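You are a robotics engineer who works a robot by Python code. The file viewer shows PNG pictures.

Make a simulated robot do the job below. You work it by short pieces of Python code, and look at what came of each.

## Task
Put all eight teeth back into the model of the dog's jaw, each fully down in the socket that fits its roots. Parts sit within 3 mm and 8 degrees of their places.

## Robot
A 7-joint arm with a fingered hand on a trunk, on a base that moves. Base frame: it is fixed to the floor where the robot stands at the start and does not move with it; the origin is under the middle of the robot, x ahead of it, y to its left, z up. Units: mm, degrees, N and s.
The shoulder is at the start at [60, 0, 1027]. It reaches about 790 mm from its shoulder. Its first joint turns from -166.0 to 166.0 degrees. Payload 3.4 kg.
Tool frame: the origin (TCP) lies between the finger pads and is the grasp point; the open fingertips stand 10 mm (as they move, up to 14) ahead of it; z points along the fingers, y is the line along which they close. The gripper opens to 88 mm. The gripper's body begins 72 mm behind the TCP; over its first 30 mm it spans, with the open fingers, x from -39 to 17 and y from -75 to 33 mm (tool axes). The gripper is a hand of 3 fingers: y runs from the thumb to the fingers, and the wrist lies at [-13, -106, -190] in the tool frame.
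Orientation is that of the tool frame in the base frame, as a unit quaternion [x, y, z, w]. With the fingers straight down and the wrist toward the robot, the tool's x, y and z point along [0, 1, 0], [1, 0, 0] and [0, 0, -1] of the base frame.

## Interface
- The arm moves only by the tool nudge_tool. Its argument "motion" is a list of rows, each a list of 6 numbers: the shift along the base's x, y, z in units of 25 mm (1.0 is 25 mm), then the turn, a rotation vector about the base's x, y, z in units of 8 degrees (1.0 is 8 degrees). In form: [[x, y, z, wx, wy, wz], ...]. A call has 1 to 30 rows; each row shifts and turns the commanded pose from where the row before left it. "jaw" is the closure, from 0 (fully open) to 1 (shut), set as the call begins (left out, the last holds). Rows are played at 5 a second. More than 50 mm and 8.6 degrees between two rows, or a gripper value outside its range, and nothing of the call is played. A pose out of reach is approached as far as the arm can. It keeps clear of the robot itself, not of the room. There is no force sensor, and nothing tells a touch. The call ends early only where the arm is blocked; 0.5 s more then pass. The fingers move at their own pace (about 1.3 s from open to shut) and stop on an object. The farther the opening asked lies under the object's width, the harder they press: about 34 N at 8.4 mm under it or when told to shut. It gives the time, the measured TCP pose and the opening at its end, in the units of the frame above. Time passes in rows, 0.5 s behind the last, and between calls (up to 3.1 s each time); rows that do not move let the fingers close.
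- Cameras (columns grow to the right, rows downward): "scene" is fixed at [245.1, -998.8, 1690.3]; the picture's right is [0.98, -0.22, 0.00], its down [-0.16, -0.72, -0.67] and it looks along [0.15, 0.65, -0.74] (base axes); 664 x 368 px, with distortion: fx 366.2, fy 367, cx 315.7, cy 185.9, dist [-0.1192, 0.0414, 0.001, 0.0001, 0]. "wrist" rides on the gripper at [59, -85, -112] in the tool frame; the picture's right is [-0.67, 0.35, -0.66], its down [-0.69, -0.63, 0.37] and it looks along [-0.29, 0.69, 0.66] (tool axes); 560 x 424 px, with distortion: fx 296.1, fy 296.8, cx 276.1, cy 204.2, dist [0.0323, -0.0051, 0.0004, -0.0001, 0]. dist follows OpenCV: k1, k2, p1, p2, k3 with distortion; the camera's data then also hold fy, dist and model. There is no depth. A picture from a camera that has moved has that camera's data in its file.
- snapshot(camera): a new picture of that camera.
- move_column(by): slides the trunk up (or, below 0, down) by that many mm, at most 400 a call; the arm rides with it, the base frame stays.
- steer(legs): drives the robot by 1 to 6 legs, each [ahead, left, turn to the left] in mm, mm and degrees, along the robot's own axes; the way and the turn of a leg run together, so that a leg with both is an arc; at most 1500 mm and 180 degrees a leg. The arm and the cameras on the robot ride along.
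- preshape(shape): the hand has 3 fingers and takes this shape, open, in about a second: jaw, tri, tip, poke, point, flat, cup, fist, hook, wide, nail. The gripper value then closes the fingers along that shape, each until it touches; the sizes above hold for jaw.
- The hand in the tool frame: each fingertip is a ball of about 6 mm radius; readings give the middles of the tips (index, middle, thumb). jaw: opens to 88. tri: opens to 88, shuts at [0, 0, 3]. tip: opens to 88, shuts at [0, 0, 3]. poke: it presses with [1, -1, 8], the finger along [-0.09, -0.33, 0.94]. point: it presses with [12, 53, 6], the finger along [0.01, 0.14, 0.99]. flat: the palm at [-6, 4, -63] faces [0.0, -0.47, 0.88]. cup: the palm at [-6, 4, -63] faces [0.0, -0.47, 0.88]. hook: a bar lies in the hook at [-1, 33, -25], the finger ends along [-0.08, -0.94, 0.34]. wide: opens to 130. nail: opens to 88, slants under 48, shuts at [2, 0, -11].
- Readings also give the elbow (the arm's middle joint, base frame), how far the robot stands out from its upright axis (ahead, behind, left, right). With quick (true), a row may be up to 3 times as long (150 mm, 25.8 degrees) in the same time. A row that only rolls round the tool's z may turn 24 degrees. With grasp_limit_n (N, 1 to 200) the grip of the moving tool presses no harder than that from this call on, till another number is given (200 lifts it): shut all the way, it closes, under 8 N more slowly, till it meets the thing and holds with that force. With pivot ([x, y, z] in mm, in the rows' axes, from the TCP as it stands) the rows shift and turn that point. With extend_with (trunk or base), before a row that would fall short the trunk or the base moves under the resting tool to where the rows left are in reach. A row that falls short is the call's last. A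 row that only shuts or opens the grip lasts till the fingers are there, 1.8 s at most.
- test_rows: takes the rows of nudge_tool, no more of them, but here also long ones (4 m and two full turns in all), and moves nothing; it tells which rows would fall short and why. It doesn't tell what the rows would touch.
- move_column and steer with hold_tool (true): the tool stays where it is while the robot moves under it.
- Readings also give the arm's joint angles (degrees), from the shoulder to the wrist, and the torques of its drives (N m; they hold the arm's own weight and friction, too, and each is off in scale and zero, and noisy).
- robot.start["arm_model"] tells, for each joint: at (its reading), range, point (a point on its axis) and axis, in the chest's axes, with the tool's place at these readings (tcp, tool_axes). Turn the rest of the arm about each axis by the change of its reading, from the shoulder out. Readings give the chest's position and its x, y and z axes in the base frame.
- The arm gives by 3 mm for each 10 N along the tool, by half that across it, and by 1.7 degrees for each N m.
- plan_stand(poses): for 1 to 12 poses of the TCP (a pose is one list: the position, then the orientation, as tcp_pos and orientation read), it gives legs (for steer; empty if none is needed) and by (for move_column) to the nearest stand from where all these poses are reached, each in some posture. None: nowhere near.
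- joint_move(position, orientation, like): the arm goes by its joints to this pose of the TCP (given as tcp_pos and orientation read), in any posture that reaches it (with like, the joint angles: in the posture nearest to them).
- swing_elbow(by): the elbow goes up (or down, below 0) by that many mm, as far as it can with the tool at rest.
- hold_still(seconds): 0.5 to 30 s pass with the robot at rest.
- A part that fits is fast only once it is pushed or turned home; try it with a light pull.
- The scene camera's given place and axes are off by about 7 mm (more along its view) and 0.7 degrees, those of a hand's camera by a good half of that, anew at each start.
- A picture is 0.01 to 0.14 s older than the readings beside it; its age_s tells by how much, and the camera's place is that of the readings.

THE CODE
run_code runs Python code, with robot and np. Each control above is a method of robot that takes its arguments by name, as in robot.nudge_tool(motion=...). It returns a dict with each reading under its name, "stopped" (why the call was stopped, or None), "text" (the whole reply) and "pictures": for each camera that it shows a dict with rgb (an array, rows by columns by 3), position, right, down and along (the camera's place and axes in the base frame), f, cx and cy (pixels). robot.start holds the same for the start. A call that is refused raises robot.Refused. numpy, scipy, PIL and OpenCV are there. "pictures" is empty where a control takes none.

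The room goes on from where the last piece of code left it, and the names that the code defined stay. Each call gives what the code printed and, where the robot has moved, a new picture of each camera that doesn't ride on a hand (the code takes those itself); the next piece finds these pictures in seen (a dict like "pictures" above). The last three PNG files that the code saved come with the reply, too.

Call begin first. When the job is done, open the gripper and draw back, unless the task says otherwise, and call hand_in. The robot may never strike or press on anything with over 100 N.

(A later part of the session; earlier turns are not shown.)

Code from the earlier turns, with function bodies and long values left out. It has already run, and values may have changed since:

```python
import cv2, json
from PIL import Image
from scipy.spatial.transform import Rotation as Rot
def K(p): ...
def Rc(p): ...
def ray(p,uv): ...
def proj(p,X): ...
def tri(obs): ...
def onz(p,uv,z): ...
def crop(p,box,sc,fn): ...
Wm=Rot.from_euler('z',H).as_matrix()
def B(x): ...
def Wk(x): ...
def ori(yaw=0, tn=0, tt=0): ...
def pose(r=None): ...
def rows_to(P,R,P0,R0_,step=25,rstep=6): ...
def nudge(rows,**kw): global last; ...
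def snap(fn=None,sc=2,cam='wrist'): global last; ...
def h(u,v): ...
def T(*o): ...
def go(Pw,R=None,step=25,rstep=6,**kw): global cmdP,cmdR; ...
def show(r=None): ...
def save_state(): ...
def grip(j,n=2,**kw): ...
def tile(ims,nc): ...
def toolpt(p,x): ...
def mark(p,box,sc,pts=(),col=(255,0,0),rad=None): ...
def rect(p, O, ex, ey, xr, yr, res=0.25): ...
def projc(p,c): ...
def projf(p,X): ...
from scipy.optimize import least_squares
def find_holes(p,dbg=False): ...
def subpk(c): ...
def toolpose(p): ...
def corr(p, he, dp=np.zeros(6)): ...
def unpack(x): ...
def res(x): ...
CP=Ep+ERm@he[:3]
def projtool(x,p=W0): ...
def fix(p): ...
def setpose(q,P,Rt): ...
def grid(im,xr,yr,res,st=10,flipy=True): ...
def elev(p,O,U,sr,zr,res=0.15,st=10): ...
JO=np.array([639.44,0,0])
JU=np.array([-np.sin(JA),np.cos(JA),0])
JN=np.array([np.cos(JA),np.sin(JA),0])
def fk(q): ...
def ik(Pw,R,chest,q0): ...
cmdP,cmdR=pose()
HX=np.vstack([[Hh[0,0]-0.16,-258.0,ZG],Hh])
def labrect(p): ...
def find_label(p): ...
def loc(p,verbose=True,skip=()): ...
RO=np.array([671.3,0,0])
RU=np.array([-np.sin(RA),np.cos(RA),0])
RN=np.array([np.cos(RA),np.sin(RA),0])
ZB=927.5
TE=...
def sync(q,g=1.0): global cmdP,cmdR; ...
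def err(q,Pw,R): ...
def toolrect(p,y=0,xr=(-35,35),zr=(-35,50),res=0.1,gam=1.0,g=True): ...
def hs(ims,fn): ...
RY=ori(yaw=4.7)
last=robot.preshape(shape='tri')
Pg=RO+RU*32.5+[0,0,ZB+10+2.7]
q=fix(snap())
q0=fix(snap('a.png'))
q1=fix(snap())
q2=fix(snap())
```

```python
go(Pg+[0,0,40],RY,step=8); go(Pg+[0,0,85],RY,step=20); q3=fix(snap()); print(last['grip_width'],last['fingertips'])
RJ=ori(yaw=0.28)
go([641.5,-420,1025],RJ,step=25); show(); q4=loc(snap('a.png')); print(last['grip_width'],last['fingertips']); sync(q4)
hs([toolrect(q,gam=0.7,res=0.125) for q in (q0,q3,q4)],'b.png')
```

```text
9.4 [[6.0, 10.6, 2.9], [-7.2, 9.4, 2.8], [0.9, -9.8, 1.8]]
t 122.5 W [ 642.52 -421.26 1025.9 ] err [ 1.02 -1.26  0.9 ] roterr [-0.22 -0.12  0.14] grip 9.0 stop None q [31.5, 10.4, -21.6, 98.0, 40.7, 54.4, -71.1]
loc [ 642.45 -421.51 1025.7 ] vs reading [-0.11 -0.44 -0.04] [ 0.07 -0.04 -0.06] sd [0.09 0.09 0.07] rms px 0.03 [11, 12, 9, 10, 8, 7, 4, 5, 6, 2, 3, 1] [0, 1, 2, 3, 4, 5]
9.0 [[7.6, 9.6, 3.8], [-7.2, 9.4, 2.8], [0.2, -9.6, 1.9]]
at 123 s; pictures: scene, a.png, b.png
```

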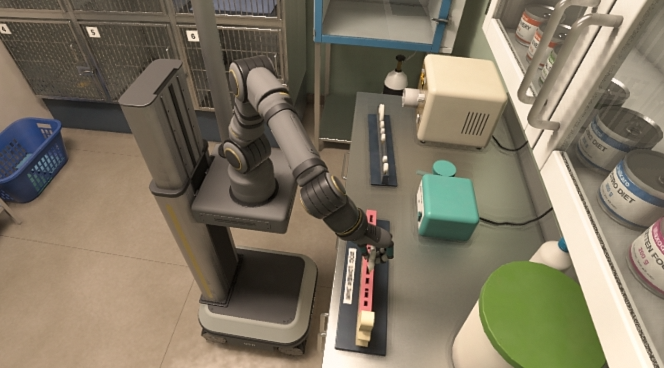

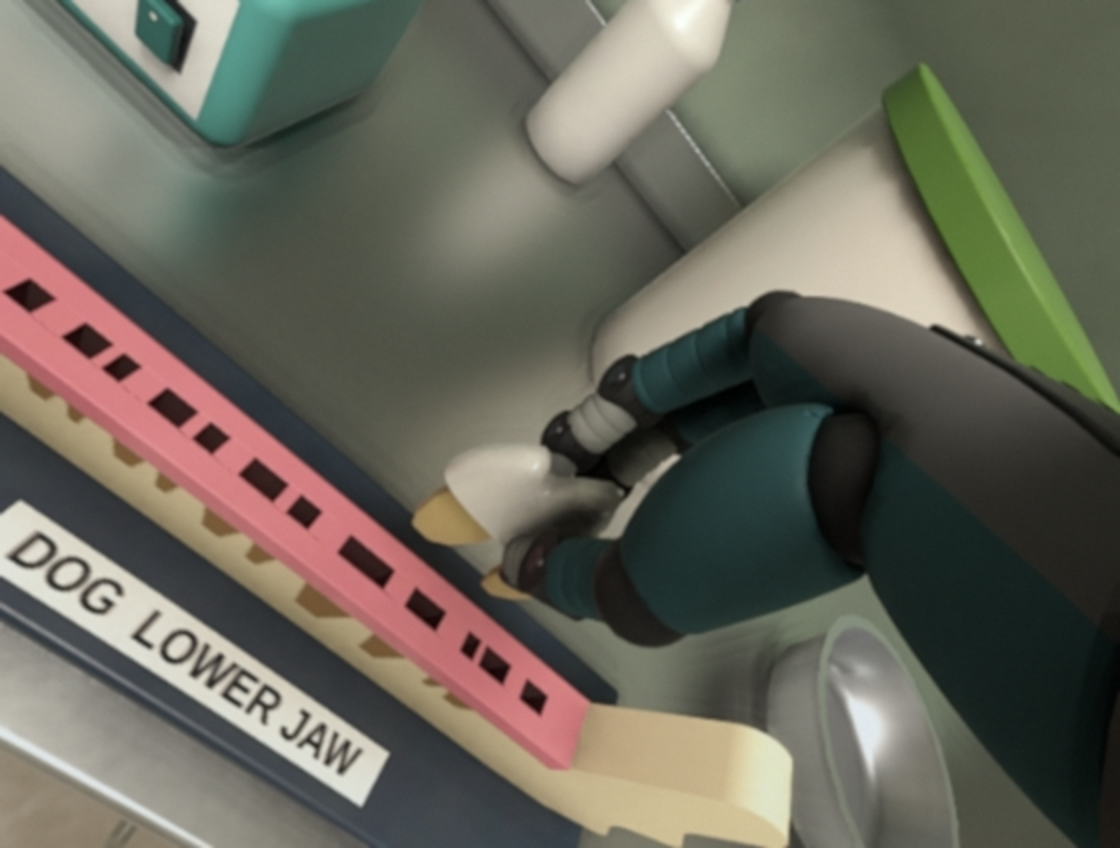

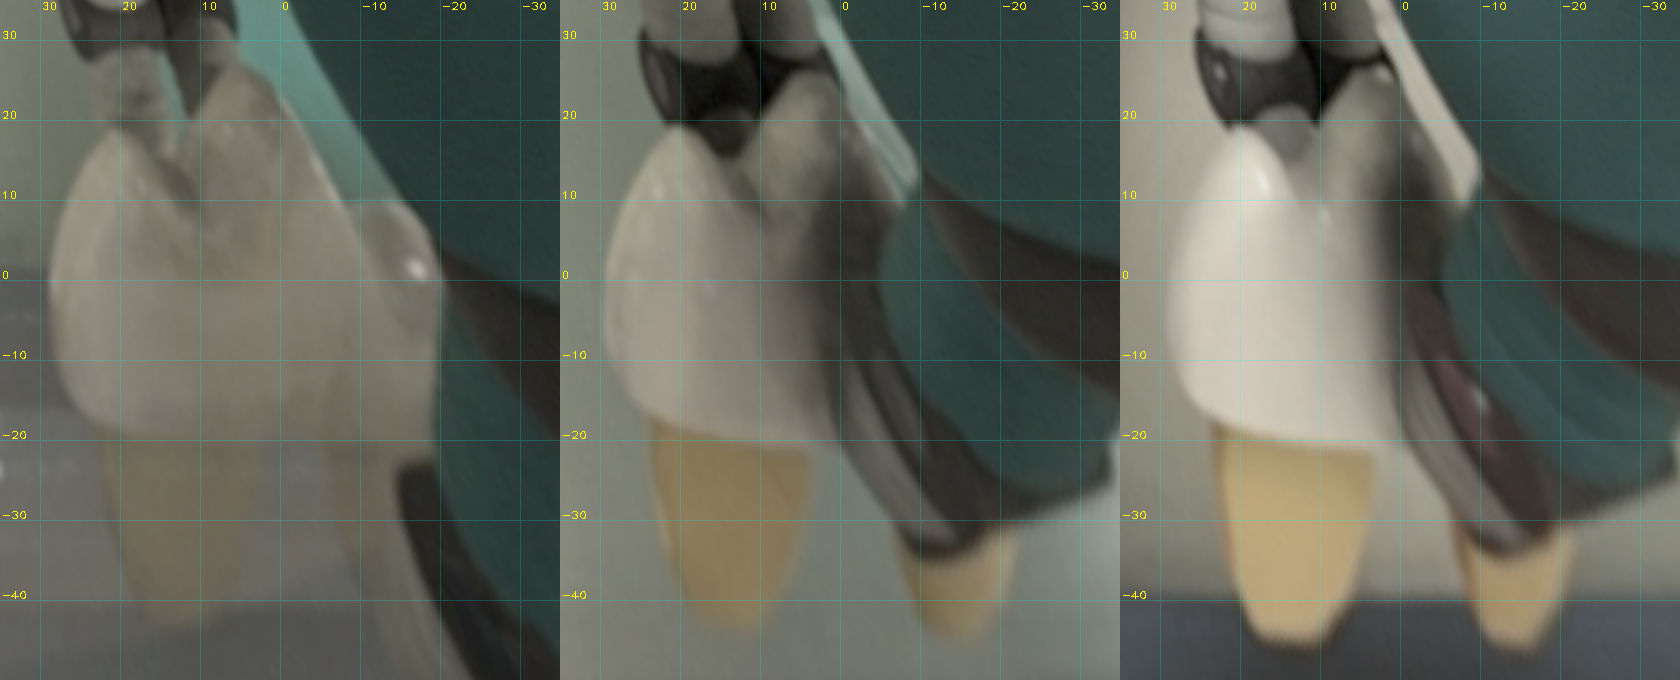

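```python
F=np.diag([1,1,-1.])
def app(X):
    # tool point -> apparent (x, up) on the plane y=0
    X=np.atleast_2d(X); k=(0-CP[1])/(X[:,1]-CP[1]); Y=CP+(X-CP)*k[:,None]; return np.c_[Y[:,0],-Y[:,2]]
def tooth0(name,q):
    # tooth frame: x along the rack (+s), y = -normal (right-handed), z up; origin at the crown's base. Returns its pose in the tool frame
    Rw=np.array([RU,-RN,[0,0,1]]).T; O=RO+RU*TE[name]['s']+[0,0,ZB]
    return q['Rt'].T@(B(O)-q['P']),q['Rt'].T@Wm@Rw
def solve_inhand(T0,kps,ymid=0,sy=0.4,gz=9,srot=(4,6,4)):
    o0,R0_=T0; g=o0+R0_@[0,0,gz]
    def mk(x):
        D=Rot.from_rotvec(x[3:],degrees=True).as_matrix(); return g+x[:3]+D@(o0-g),D@R0_
    def f(x):
        o,R=mk(x); out=[]
        for X,d,sg in kps:
            dd=(app(o+R@X)-app(o0+R0_@X))[0]; out+=list((dd-d)/np.array(sg))
        return np.r_[out,(g[1]+x[1]-ymid)/sy,x[0]/3,x[2]/2,x[3:]/np.array(srot)]
    s_=least_squares(f,np.zeros(6)); print('shift',s_.x[:3],'rot',s_.x[3:],'sd',np.sqrt(np.diag(np.linalg.inv(s_.jac.T@s_.jac))),'res',s_.fun)
    return mk(s_.x)
T0=tooth0('M1',q0); print(T0)
kps=[([17.3,0,26.5],(-.5,1),(.5,.5)),([1.5,0,36],(-2,.5),(.8,.5)),([12.1,0,-30],(1,-1.5),(.5,.6)),([-14.3,0,-28],(-.5,-4.3),(.7,.9)),([27,0,10],(.4,0),(.3,99)),([5,6,0],(0,-1.3),(99,.5))]
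Ti=solve_inhand(T0,kps)
def target(name,Ti,dz=0,frac=1.0):
    # tool pose (work position, Rotation) that puts the tooth upright dz above its seat
    te=TE[name]; sg=-1 if te['flip'] else 1
    Rw=np.array([sg*JU,-sg*JN,[0,0,1]]).T
    if name=='C': c=HX[0]+0
    else: c=np.mean([HX[k]-sg*JU*(r_[0]-te['s']) for k,r_ in zip(te['holes'],te['roots'])],0)
    o,R=Ti; Rt=Rw@R.T
    return c+[0,0,dz]-Rt@o,Rot.from_matrix(Wm@Rt)
def seatpose(name,q,Ti):
    # the tooth's offset from its seat (n,t,z) at its root tips, and its rotation
    te=TE[name]; P,R=target(name,Ti); o,Rr=Ti; out=[]
    for r_ in te['roots']:
        x=o+Rr@[r_[0]-te['s'],0,-r_[2]]; out.append(Wk(q['P']+q['Rt']@x)-(P+Wk(R.apply(x))))
    return np.array(out),Wk((Rot.from_matrix(q['Rt'])*R.inv()).as_rotvec(degrees=True))
def outline(name,Ti):
    te=TE[name]; o,R=Ti; L=[]
    for s_,w,l in te['roots']:
        x=s_-te['s']; L.append([[x-w,0,0],[x-w,0,-.3*l],[x-.5*w,0,-l],[x+.5*w,0,-l],[x+w,0,-.3*l],[x+w,0,0]])
    ph=np.linspace(0,2*np.pi,40); L.append(np.c_[te['a']*np.sign(np.cos(ph))*abs(np.cos(ph))**.55,6.2*np.sign(np.sin(ph))*abs(np.sin(ph))**.55,0*ph])
    return [o+np.array(l_)@R.T for l_ in L]
def over(q,name,Ti,res=0.125,xr=(-35,35),zr=(-35,55),gam=0.7):
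    im=toolrect(q,0,xr,zr,res,gam)
    if Ti is not None:
        for l_ in outline(name,Ti):
            a=app(l_); pts=np.c_[(-a[:,0]-xr[0])/res,(-a[:,1]-zr[0])/res]
            for u in pts: cv2.circle(im,tuple(np.round(u).astype(int)),1,(0,0,255),-1)
            if len(pts)<10: cv2.polylines(im,[np.round(pts).astype(np.int32)],False,(0,0,255),1)
    return im
P,R=target('M1',Ti,30+5); print(P,Wk((R*RJ.inv()).as_rotvec(degrees=True)))
go(P,R,step=12); q=loc(snap()); print(seatpose('M1',q,Ti),last['grip_width']); sync(q)
hs([over(q0,'M1',T0),over(q4,'M1',Ti),over(q,'M1',Ti)],'b.png')
```

```text
(array([ 0.02,  0.57, 11.69]), array([[ 1.,  0., -0.],
       [ 0., -1., -0.],
       [-0.,  0., -1.]]))
shift [ 0.16 -0.78 -0.08] rot [1.44 2.36 2.17] sd [0.3  0.37 0.57 0.42 0.56 0.96] res [ 0.13  0.19  1.24 -0.91  0.07 -0.23  0.33 -0.17 -0.73  0.02  0.    0.92 -0.56  0.05 -0.04  0.36  0.39  0.54]
[ 641.65 -420.59  992.83] [-2.41 -1.39  2.34]
loc [ 639.97 -419.36  991.95] vs reading [ 0.05  0.28 -0.16] [ 0.02 -0.03 -0.09] sd [0.07 0.06 0.05] rms px 0.04 [12, 10, 11, 7, 6, 3, 4, 5, 1, 2] [0, 1, 2, 3, 4, 5]
(array([[-1.76,  1.58, 34.22],
       [-1.92,  1.57, 34.  ]]), array([ 0.48,  0.21, -0.37])) 9.0
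at 124 s; pictures: scene, b.png
```

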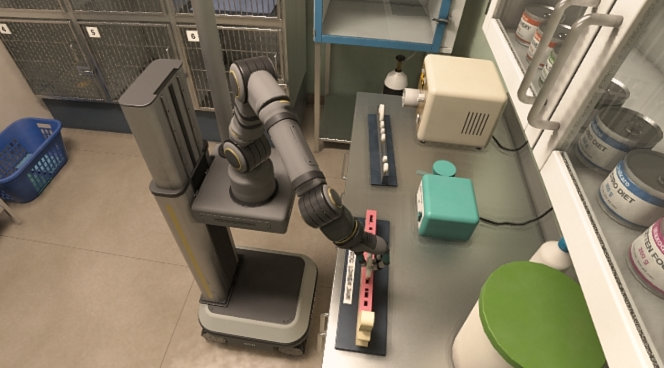

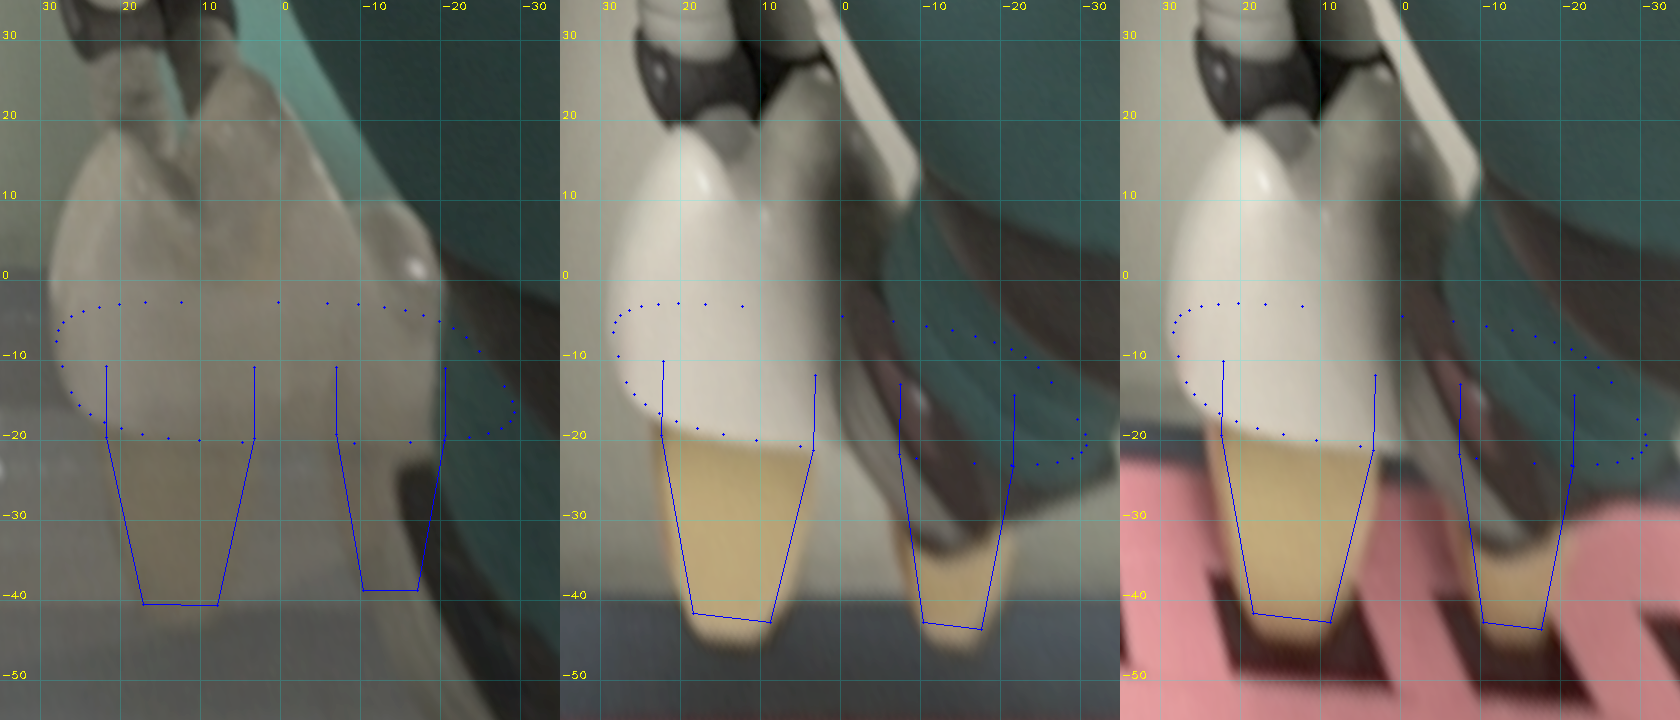

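```python
SKIP=set()
def servo(Pw,R,tol=0.4,n=5,L=None,step=10,vb=True):
    for i in range(n):
        go(Pw,R,step=step); q=(L or (lambda p:loc(p,False,SKIP)))(snap()); e,w=err(q,Pw,R)
        if vb: print('  servo',e,w)
        ok=np.linalg.norm(e[:2])<tol and abs(e[2])<2*tol and np.linalg.norm(w)<0.6
        if ok: break
        sync(q,0.8)
    return q
q=servo(*target('M1',Ti,32)); qa=q
q=servo(*target('M1',Ti,26),n=1); qb=q; print(seatpose('M1',q,Ti),last['grip_width'])
hs([over(q_,'M1',Ti) for q_ in (qa,qb)],'b.png')
```

```text
servo [0.27 0.33 0.07] [-0.02  0.08  0.11]
  servo [ 0.28  0.31 -0.28] [-0.02  0.11  0.12]
  servo [ 0.24  0.32 -0.32] [0.   0.12 0.13]
  servo [-0.19  0.31  0.72] [-0.05  0.11  0.13]
(array([[-0.3 ,  0.28, 26.71],
       [-0.24,  0.28, 26.73]]), array([-0.05,  0.11,  0.13])) 9.0
at 125 s; pictures: scene, b.png
```

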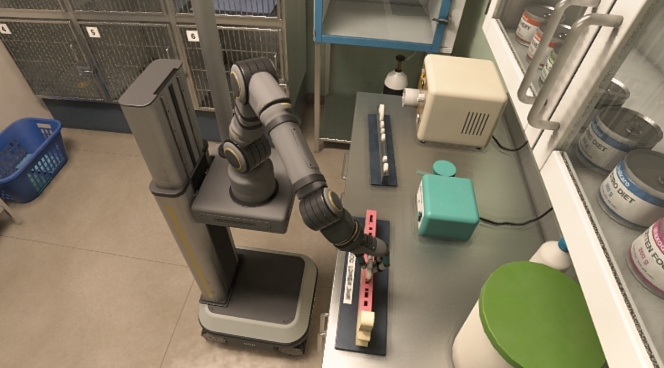

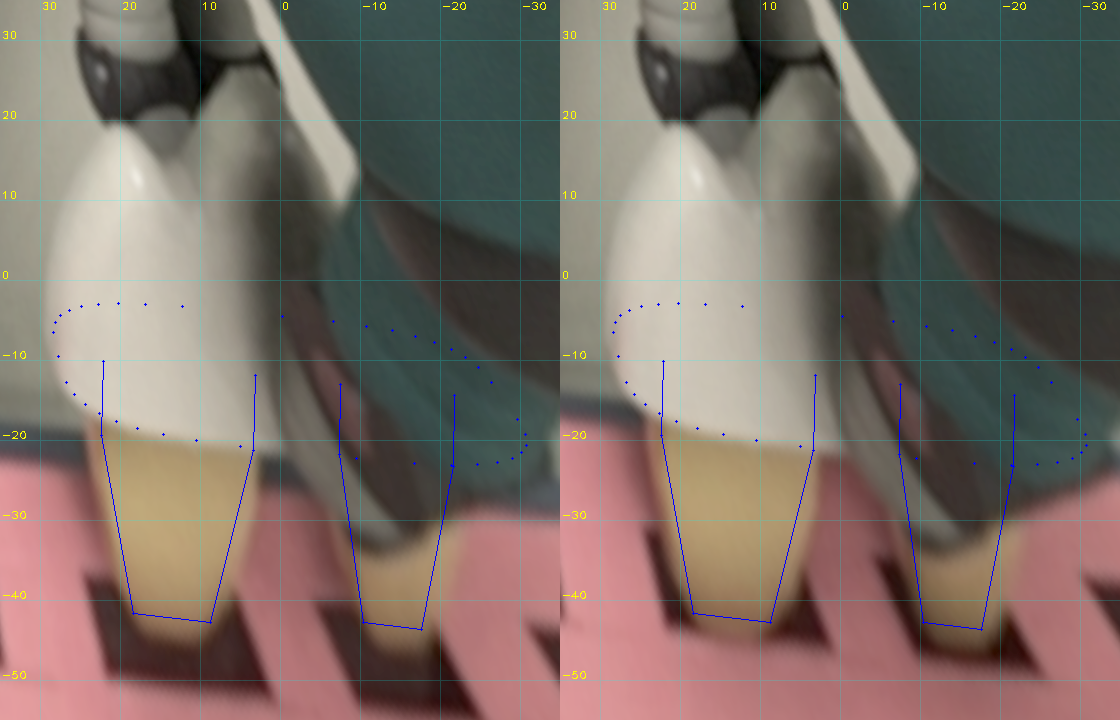

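```python
qs=[]
for dz in (21,16,10,5):
    q=servo(*target('M1',Ti,dz),n=1,step=4); qs.append(q); print(last['grip_width'],last['fingertips'],last['joint torques'])
hs([over(q_,'M1',Ti,res=0.16) for q_ in qs],'b.png')
```

```text
servo [0.92 0.12 0.07] [-0.02  0.15  0.13]
9.0 [[8.2, 11.3, 2.8], [-7.5, 9.4, 2.5], [1.1, -9.6, 2.3]] [0.29, -7.59, -0.25, -5.8, 0.45, -0.09, 0.03]
  servo [0.35 0.08 0.62] [ 0.05 -0.39  0.14]
9.0 [[8.2, 11.3, 2.8], [-7.5, 9.4, 2.5], [1.1, -9.6, 2.3]] [0.28, -7.44, -0.28, -5.06, 0.45, -0.1, 0.04]
  servo [-0.17 -0.66  0.54] [ 0.07 -0.4   0.12]
9.0 [[8.2, 11.3, 2.8], [-7.5, 9.4, 2.5], [1.1, -9.6, 2.3]] [0.2, -7.56, -0.27, -5.04, 0.4, -0.1, 0.05]
  servo [0.37 0.05 0.25] [0.01 0.06 0.14]
8.9 [[8.2, 11.3, 2.8], [-7.5, 9.4, 2.5], [1.1, -9.6, 2.3]] [-0.22, -7.19, 0.05, -4.85, 0.47, 0.05, 0.1]
at 129 s; pictures: scene, b.png
```

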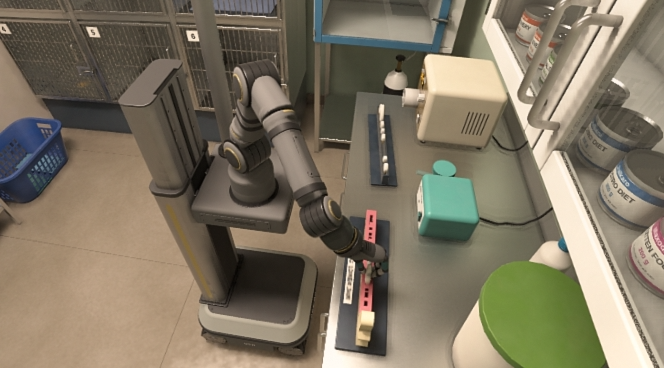

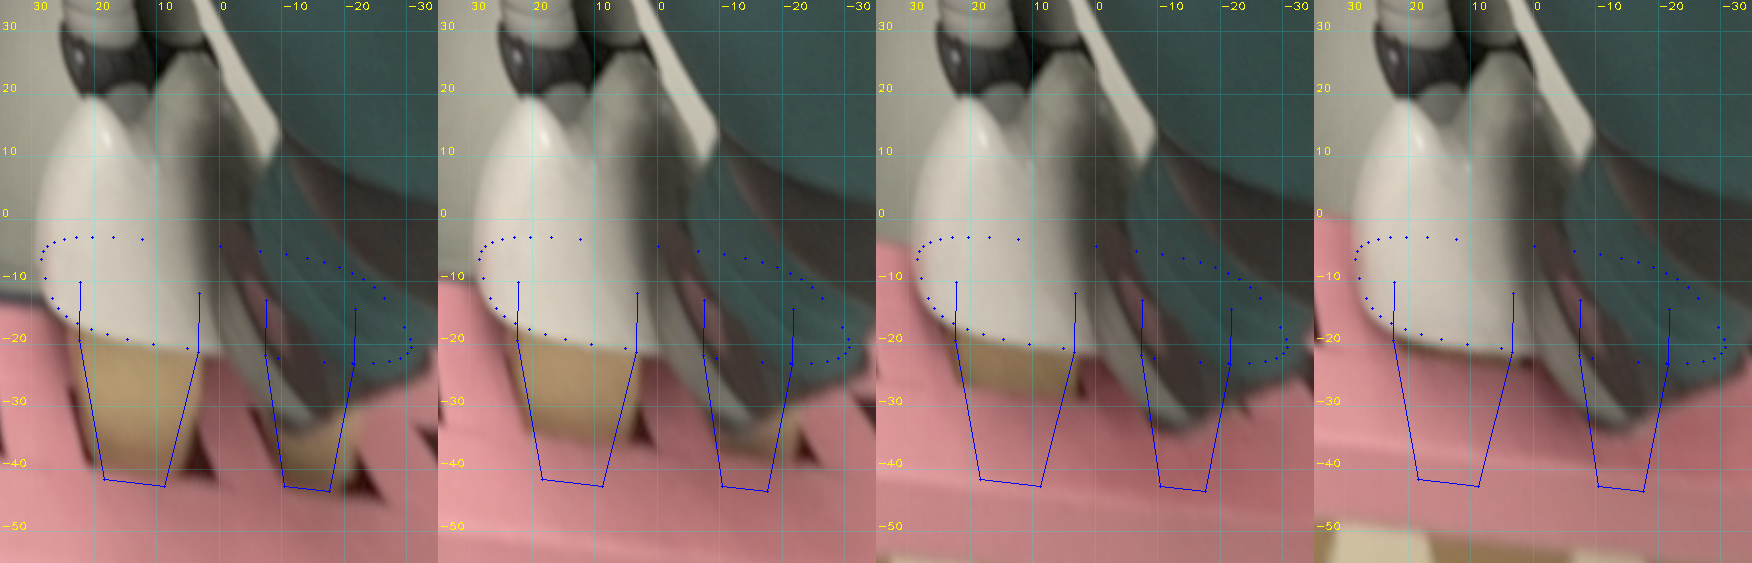

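```python
qs=[]
for dz in (2,0,-1.5):
    P,R=target('M1',Ti,dz); go(P,R,step=3); q=loc(snap(),False); print(dz,err(q,*target('M1',Ti,0))); qs.append(q); print(last['grip_width'],last['fingertips'],last['joint torques'])
hs([over(q_,'M1',Ti,res=0.125) for q_ in qs],'b.png')
```

```text
2 (array([-0.03, -0.02,  2.92]), array([-0.05,  0.1 ,  0.13]))
8.9 [[8.2, 11.3, 2.8], [-7.5, 9.4, 2.5], [1.1, -9.6, 2.3]] [-0.07, -7.33, -0.23, -4.8, 0.41, 0.09, 0.05]
0 (array([-0.3 , -0.13,  0.71]), array([-0.05,  0.06,  0.16]))
8.9 [[8.2, 11.3, 2.8], [-6.5, 10.4, 2.9], [1.1, -9.6, 2.3]] [0.31, -7.16, -0.19, -4.51, 0.32, 0.04, 0.07]
-1.5 (array([-0.25, -0.13, -0.93]), array([-0.06,  0.03,  0.09]))
8.9 [[7.2, 11.1, 3.1], [-6.5, 10.4, 2.9], [-0.4, -10.3, 2.0]] [-0.27, -7.12, 0.28, -3.48, 0.15, 0.45, 0.08]
at 130 s; pictures: scene, b.png
```

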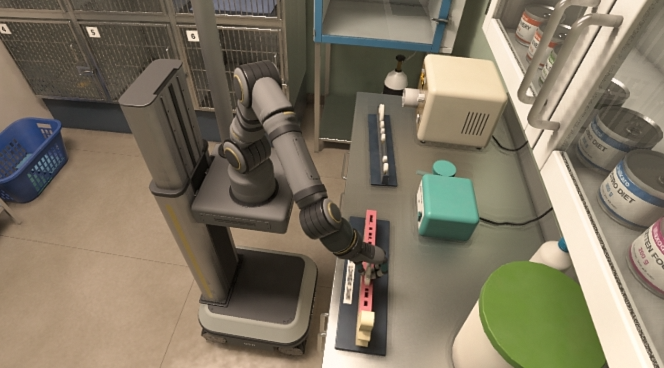

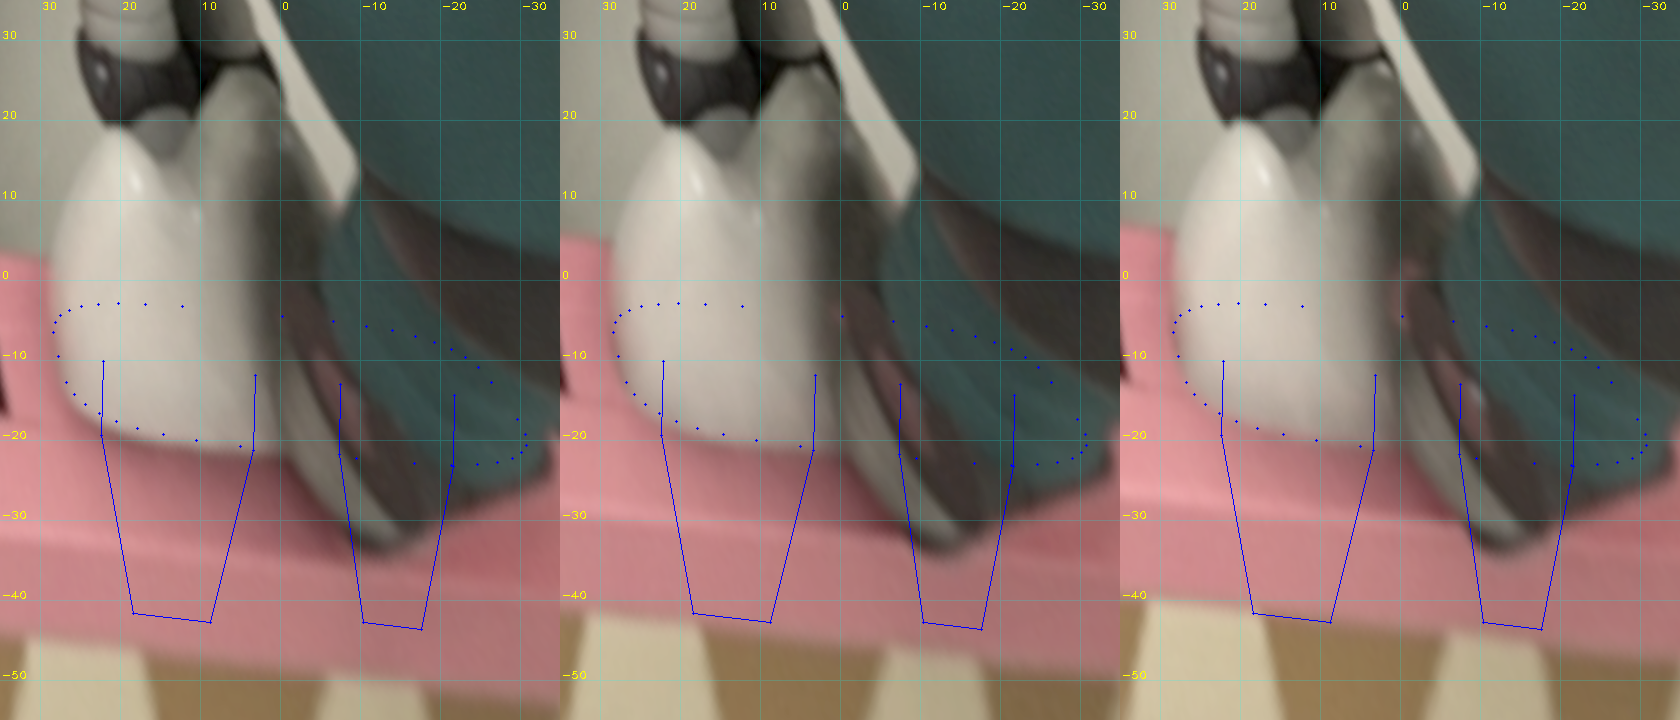

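```python
qs=[]
for dz in (-3.5,0,3):
    P,R=target('M1',Ti,dz); go(P,R,step=3); q=loc(snap(),False); print(dz,err(q,*target('M1',Ti,0))); qs.append(q); print(last['grip_width'],last['fingertips'],last['joint torques'])
def jelev(q,sr,zr=(930,1000),res=0.12,gam=0.8,back=False):
    im=elev(q,JO,JU,sr,zr,res); return np.clip(255*(im/255.)**gam,0,255).astype(np.uint8)
hs([jelev(q_,(-450,-380),(920,995)) for q_ in qs],'b.png')
```

```text
-3.5 (array([-0.1 , -0.02, -1.37]), array([-0.1 , -0.04,  0.02]))
8.9 [[7.2, 11.1, 3.1], [-6.5, 10.4, 2.9], [-0.4, -10.3, 2.0]] [-1.12, -6.01, 0.52, -2.71, 0.03, 0.58, 0.13]
0 (array([ 0.06, -0.34, -0.95]), array([0.01, 0.07, 0.12]))
8.9 [[7.2, 11.1, 3.1], [-6.5, 10.4, 2.9], [0.7, -10.3, 2.1]] [-1.1, -8.1, 0.11, -4.74, 0.39, 0.38, 0.16]
3 (array([0.23, 0.35, 2.66]), array([-0.04,  0.05,  0.11]))
8.9 [[7.2, 11.1, 3.1], [-6.5, 10.4, 2.9], [0.7, -10.3, 2.1]] [-0.78, -7.4, 0.0, -5.23, 0.35, 0.25, 0.17]
at 132 s; pictures: scene, b.png
```

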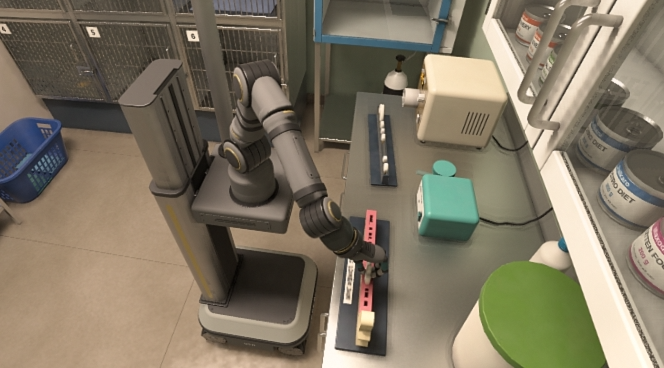

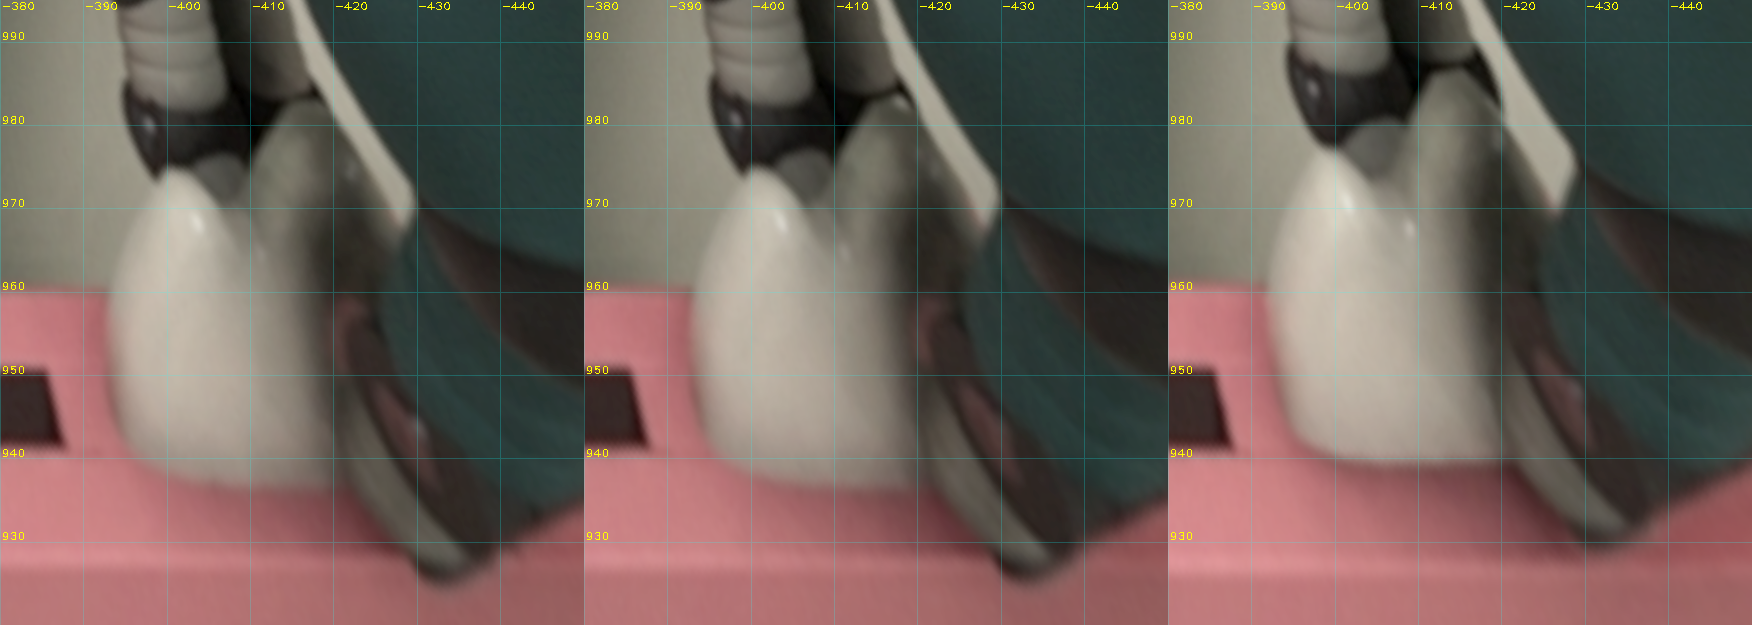

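```python
P,R=target('M1',Ti,-1.8); go(P,R,step=3); q=loc(snap(),False); print(err(q,*target('M1',Ti,0)))
grip(0.68,5); print(last['grip_width']); q=loc(snap(),False); qs=[q]
go(P+[0,0,60],R,step=12); q=loc(snap('a.png')); sync(q); qs.append(q)
hs([jelev(q_,(-460,-380),(920,995)) for q_ in qs],'b.png')
SKIP|={8,9}
```

```text
(array([-0.08, -0.39, -0.79]), array([-0.04,  0.02,  0.13]))
27.3
loc [ 640.63 -419.81 1015.75] vs reading [-0.35 -0.37  0.82] [-0.03 -0.11  0.01] sd [0.1  0.09 0.07] rms px 0.04 [11, 12, 10, 6, 7, 4, 5, 1, 2, 3] [0, 1, 2, 3, 4, 5]
at 137 s; pictures: scene, a.png, b.png
```

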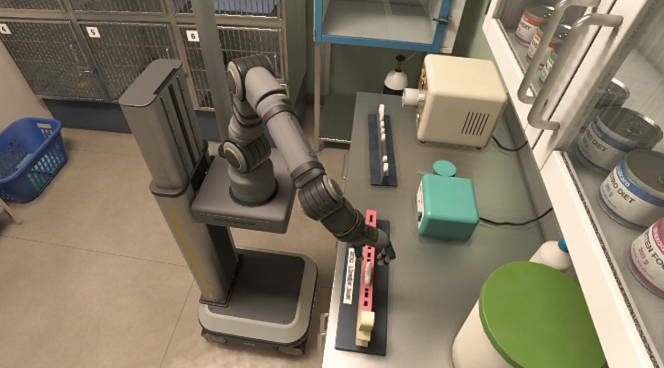

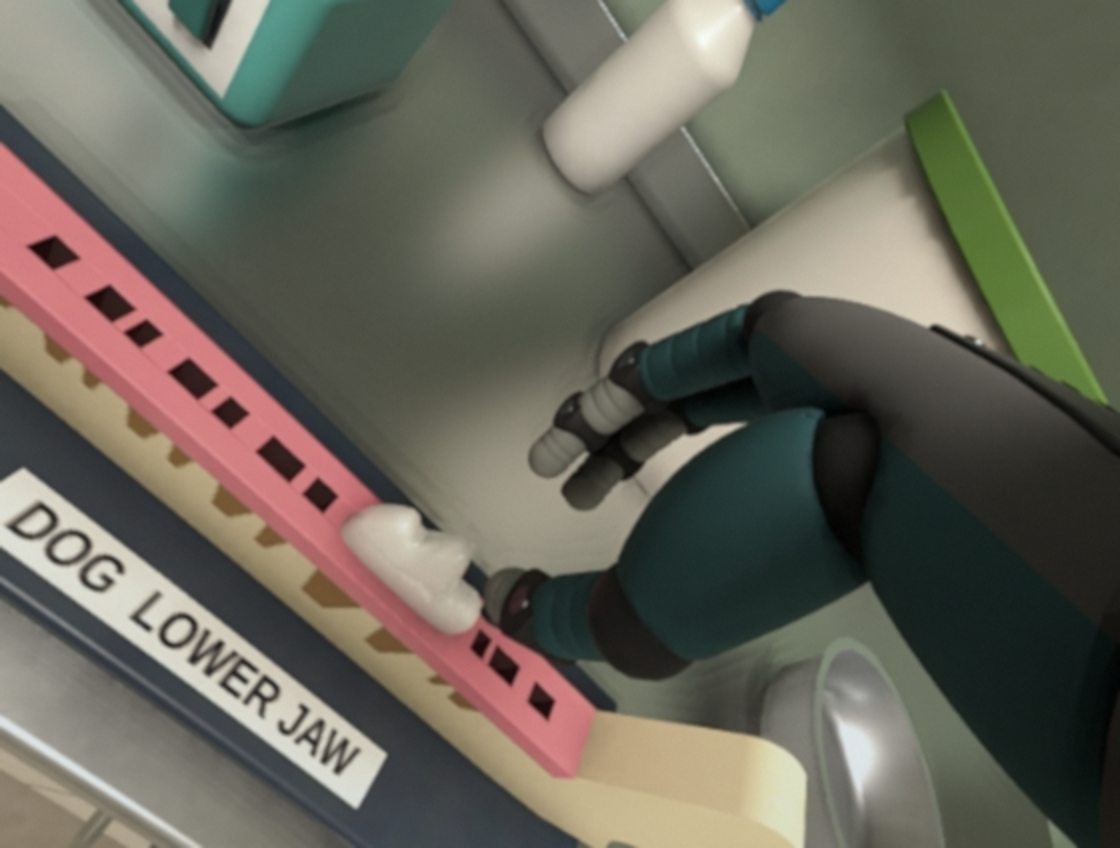

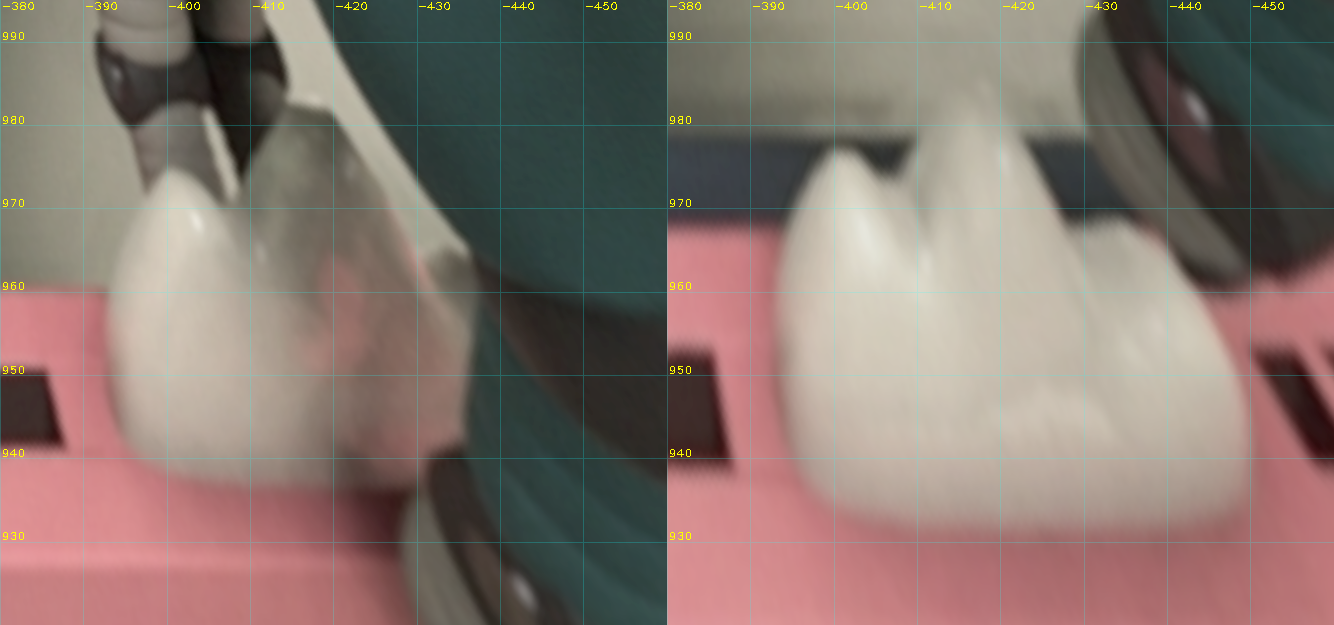

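```python
go([610,-340,1050],ori())
def turnrows(y0,y1,st=7.5):
    n=int(np.ceil(abs(y1-y0)/st)); return [[0,0,0,0,0,(y1-y0)/n/8]]*n
rows=turnrows(0,-180)+rows_to(B([641,-340,957]),cmdR,cmdP,cmdR)
r=robot.test_rows(motion=[[float(v) for v in x] for x in rows]); print(r['text'])
print(last['joint angles'])
```

```text
every row is in reach
fingertips at the last pose, as now bent (base frame): [[453.0, -549.0, 954.0], [459.0, -536.0, 953.0], [494.0, -557.0, 955.0]]
[27.2, -9.7, -16.6, 114.6, 28.6, 49.9, -57.6]
at 138 s; pictures: scene
```

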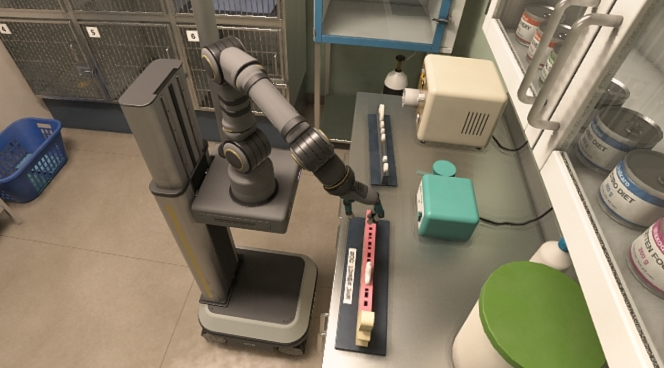

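```python
ims=[]
for y in (-60,-120,-180):
    go([610,-340,1050],ori(yaw=y)); show(); print(Wk(last['elbow']),last['trunk travel left (down, up)']); ims.append(Image.fromarray(snap(cam='scene')['rgb']).crop((150,0,550,368)))
RB=ori(yaw=-179.72)
go([641,-340,1020],RB); show(); q=loc(snap('a.png'),skip=SKIP)
tile(ims,3).save('b.png')
```

```text
t 140.7 W [ 610.37 -338.91 1050.4 ] err [0.37 1.09 0.4 ] roterr [ 0.05 -0.1  -0.42] grip 27.8 stop None q [48.4, -14.7, 20.2, 118.7, -20.2, 45.2, 43.8]
[ 278.41 -104.17 1287.2 ] [-500.0, 90.0]
t 143.3 W [ 611.45 -336.99 1049.9 ] err [ 1.45  3.01 -0.1 ] roterr [-0.1   0.24  0.12] grip 27.8 stop None q [47.7, 8.3, 34.4, 96.9, -39.9, 89.5, 112.2]
[ 348.26 -175.01 1280.  ] [-500.0, 90.0]
t 146.2 W [ 610.65 -340.2  1050.  ] err [ 0.65 -0.2   0.  ] roterr [ 0.28 -0.19 -0.08] grip 27.8 stop None q [-3.5, 34.0, -44.7, 68.4, -0.2, 115.2, 138.2]
[ 459.15 -149.26 1228.9 ] [-500.0, 90.0]
t 147.7 W [ 641.13 -339.42 1019.3 ] err [ 0.13  0.58 -0.7 ] roterr [ 0.28 -0.19 -0.36] grip 27.8 stop None q [-0.5, 41.7, -42.5, 61.7, 4.2, 115.1, 139.8]
loc [ 640.41 -339.1  1020.13] vs reading [-1.2   0.11  1.1 ] [-0.05  0.01  0.08] sd [0.16 0.18 0.1 ] rms px 0.03 [10, 11, 5, 2, 3, 4, 1] []
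at 148 s; pictures: scene, a.png, b.png
```

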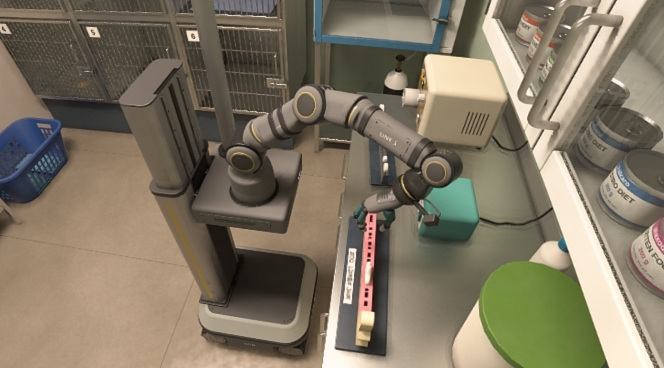

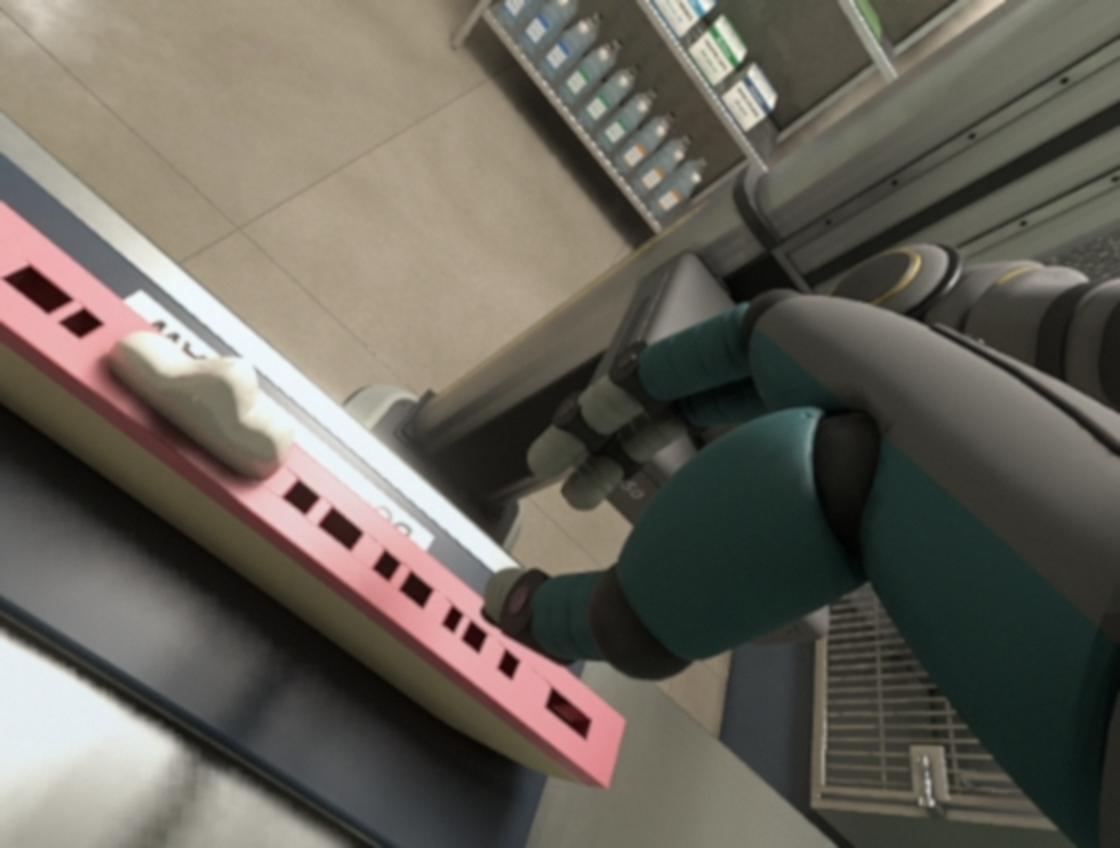

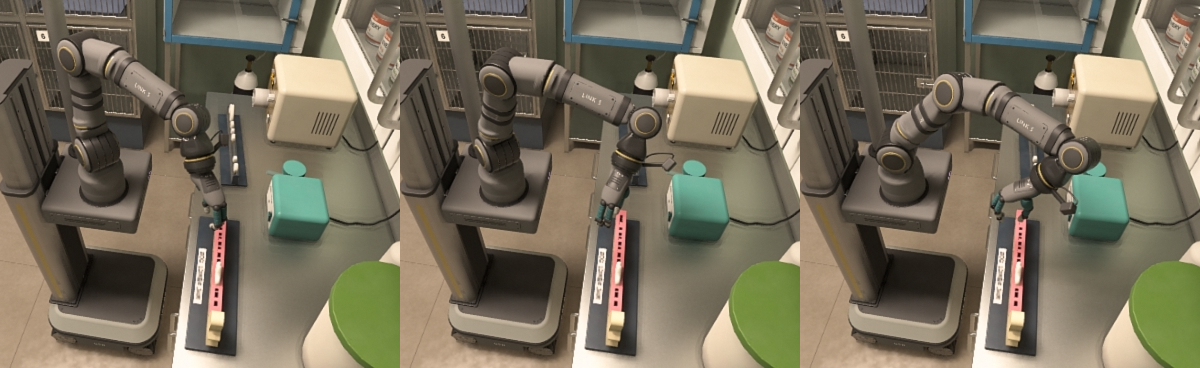

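```python
def turn(Pw,y0,y1):
    global cmdP,cmdR
    ys=np.linspace(y0,y1,4)[1:]; Ra=cmdR; Pa=cmdP; rows=[]
    for y in ys:
        rows+=rows_to(B(Pw),ori(yaw=y),Pa,Ra,25,6); Pa=B(Pw); Ra=ori(yaw=y)
    r=nudge(rows); cmdP,cmdR=Pa,Ra
    if r['stopped']: cmdP,cmdR=pose()
    show()
def column(by):
    global last,cmdP,cmdR
    last=robot.move_column(by=by); cmdP=cmdP+[0,0,by]; show()
def approach(name,gh,shape='tri',ds=0,op=0.62,ztrav=1030):
    global last
    te=TE[name]; Pg=RO+RU*(te['s']+ds)+[0,0,ZB+gh+2.7]
    go([Pg[0],Pg[1],ztrav],RY)
    if last['shape']!=shape: last=robot.preshape(shape=shape)
    grip(op,4)
    fl=lambda p:fix(p)
    sync(fix(snap()),0.7)
    top=max(te['h']-gh+14,25)
    go(Pg+[0,0,top],RY,step=15); q=fix(snap()); print(err(q,Pg,RY)); sync(q,0.6)
    go(Pg+[0,0,10],RY,step=10); q=fix(snap()); print(err(q,Pg,RY)); sync(q,0.5)
    go(Pg,RY,step=5); q=fix(snap()); print(err(q,Pg,RY),last['fingertips']); show()
    return Pg,q
go([610,-340,1050],RB); turn([610,-340,1050],-180,0)
Pg,q0=approach('P3',9); T0=tooth0('P3',q0); print(T0[0])
hs([over(q0,'P3',T0,res=0.1)],'b.png'); crop(q0,(0,0,560,424),2,'a.png')
```

```text
t 156.4 W [ 611.39 -340.45 1049.6 ] err [ 1.39 -0.45 -0.4 ] roterr [-0.32 -0.06  0.01] grip 27.8 stop None q [-49.1, -46.3, -65.3, 114.0, -36.4, 53.0, -8.4]
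(array([-0.63, -0.27, 26.65]), array([-0.17, -0.14, -0.24]))
(array([-0.23, -0.1 , 10.61]), array([0.08, 0.33, 0.22]))
(array([ 1.24, -0.41,  0.75]), array([0.1 , 0.35, 0.23])) [[8.5, 23.1, 3.2], [-6.0, 22.5, 2.6], [0.4, -23.1, 1.7]]
t 164.1 W [676.76 -51.88 940.5 ] err [ 1.22 -0.25  1.3 ] roterr [0.09 0.35 0.24] grip 32.8 stop None q [-55.4, -4.8, -41.9, 130.2, -25.5, 18.5, 29.7]
[ 0.49 -1.13 12.45]
at 164 s; pictures: scene, b.png, a.png
```

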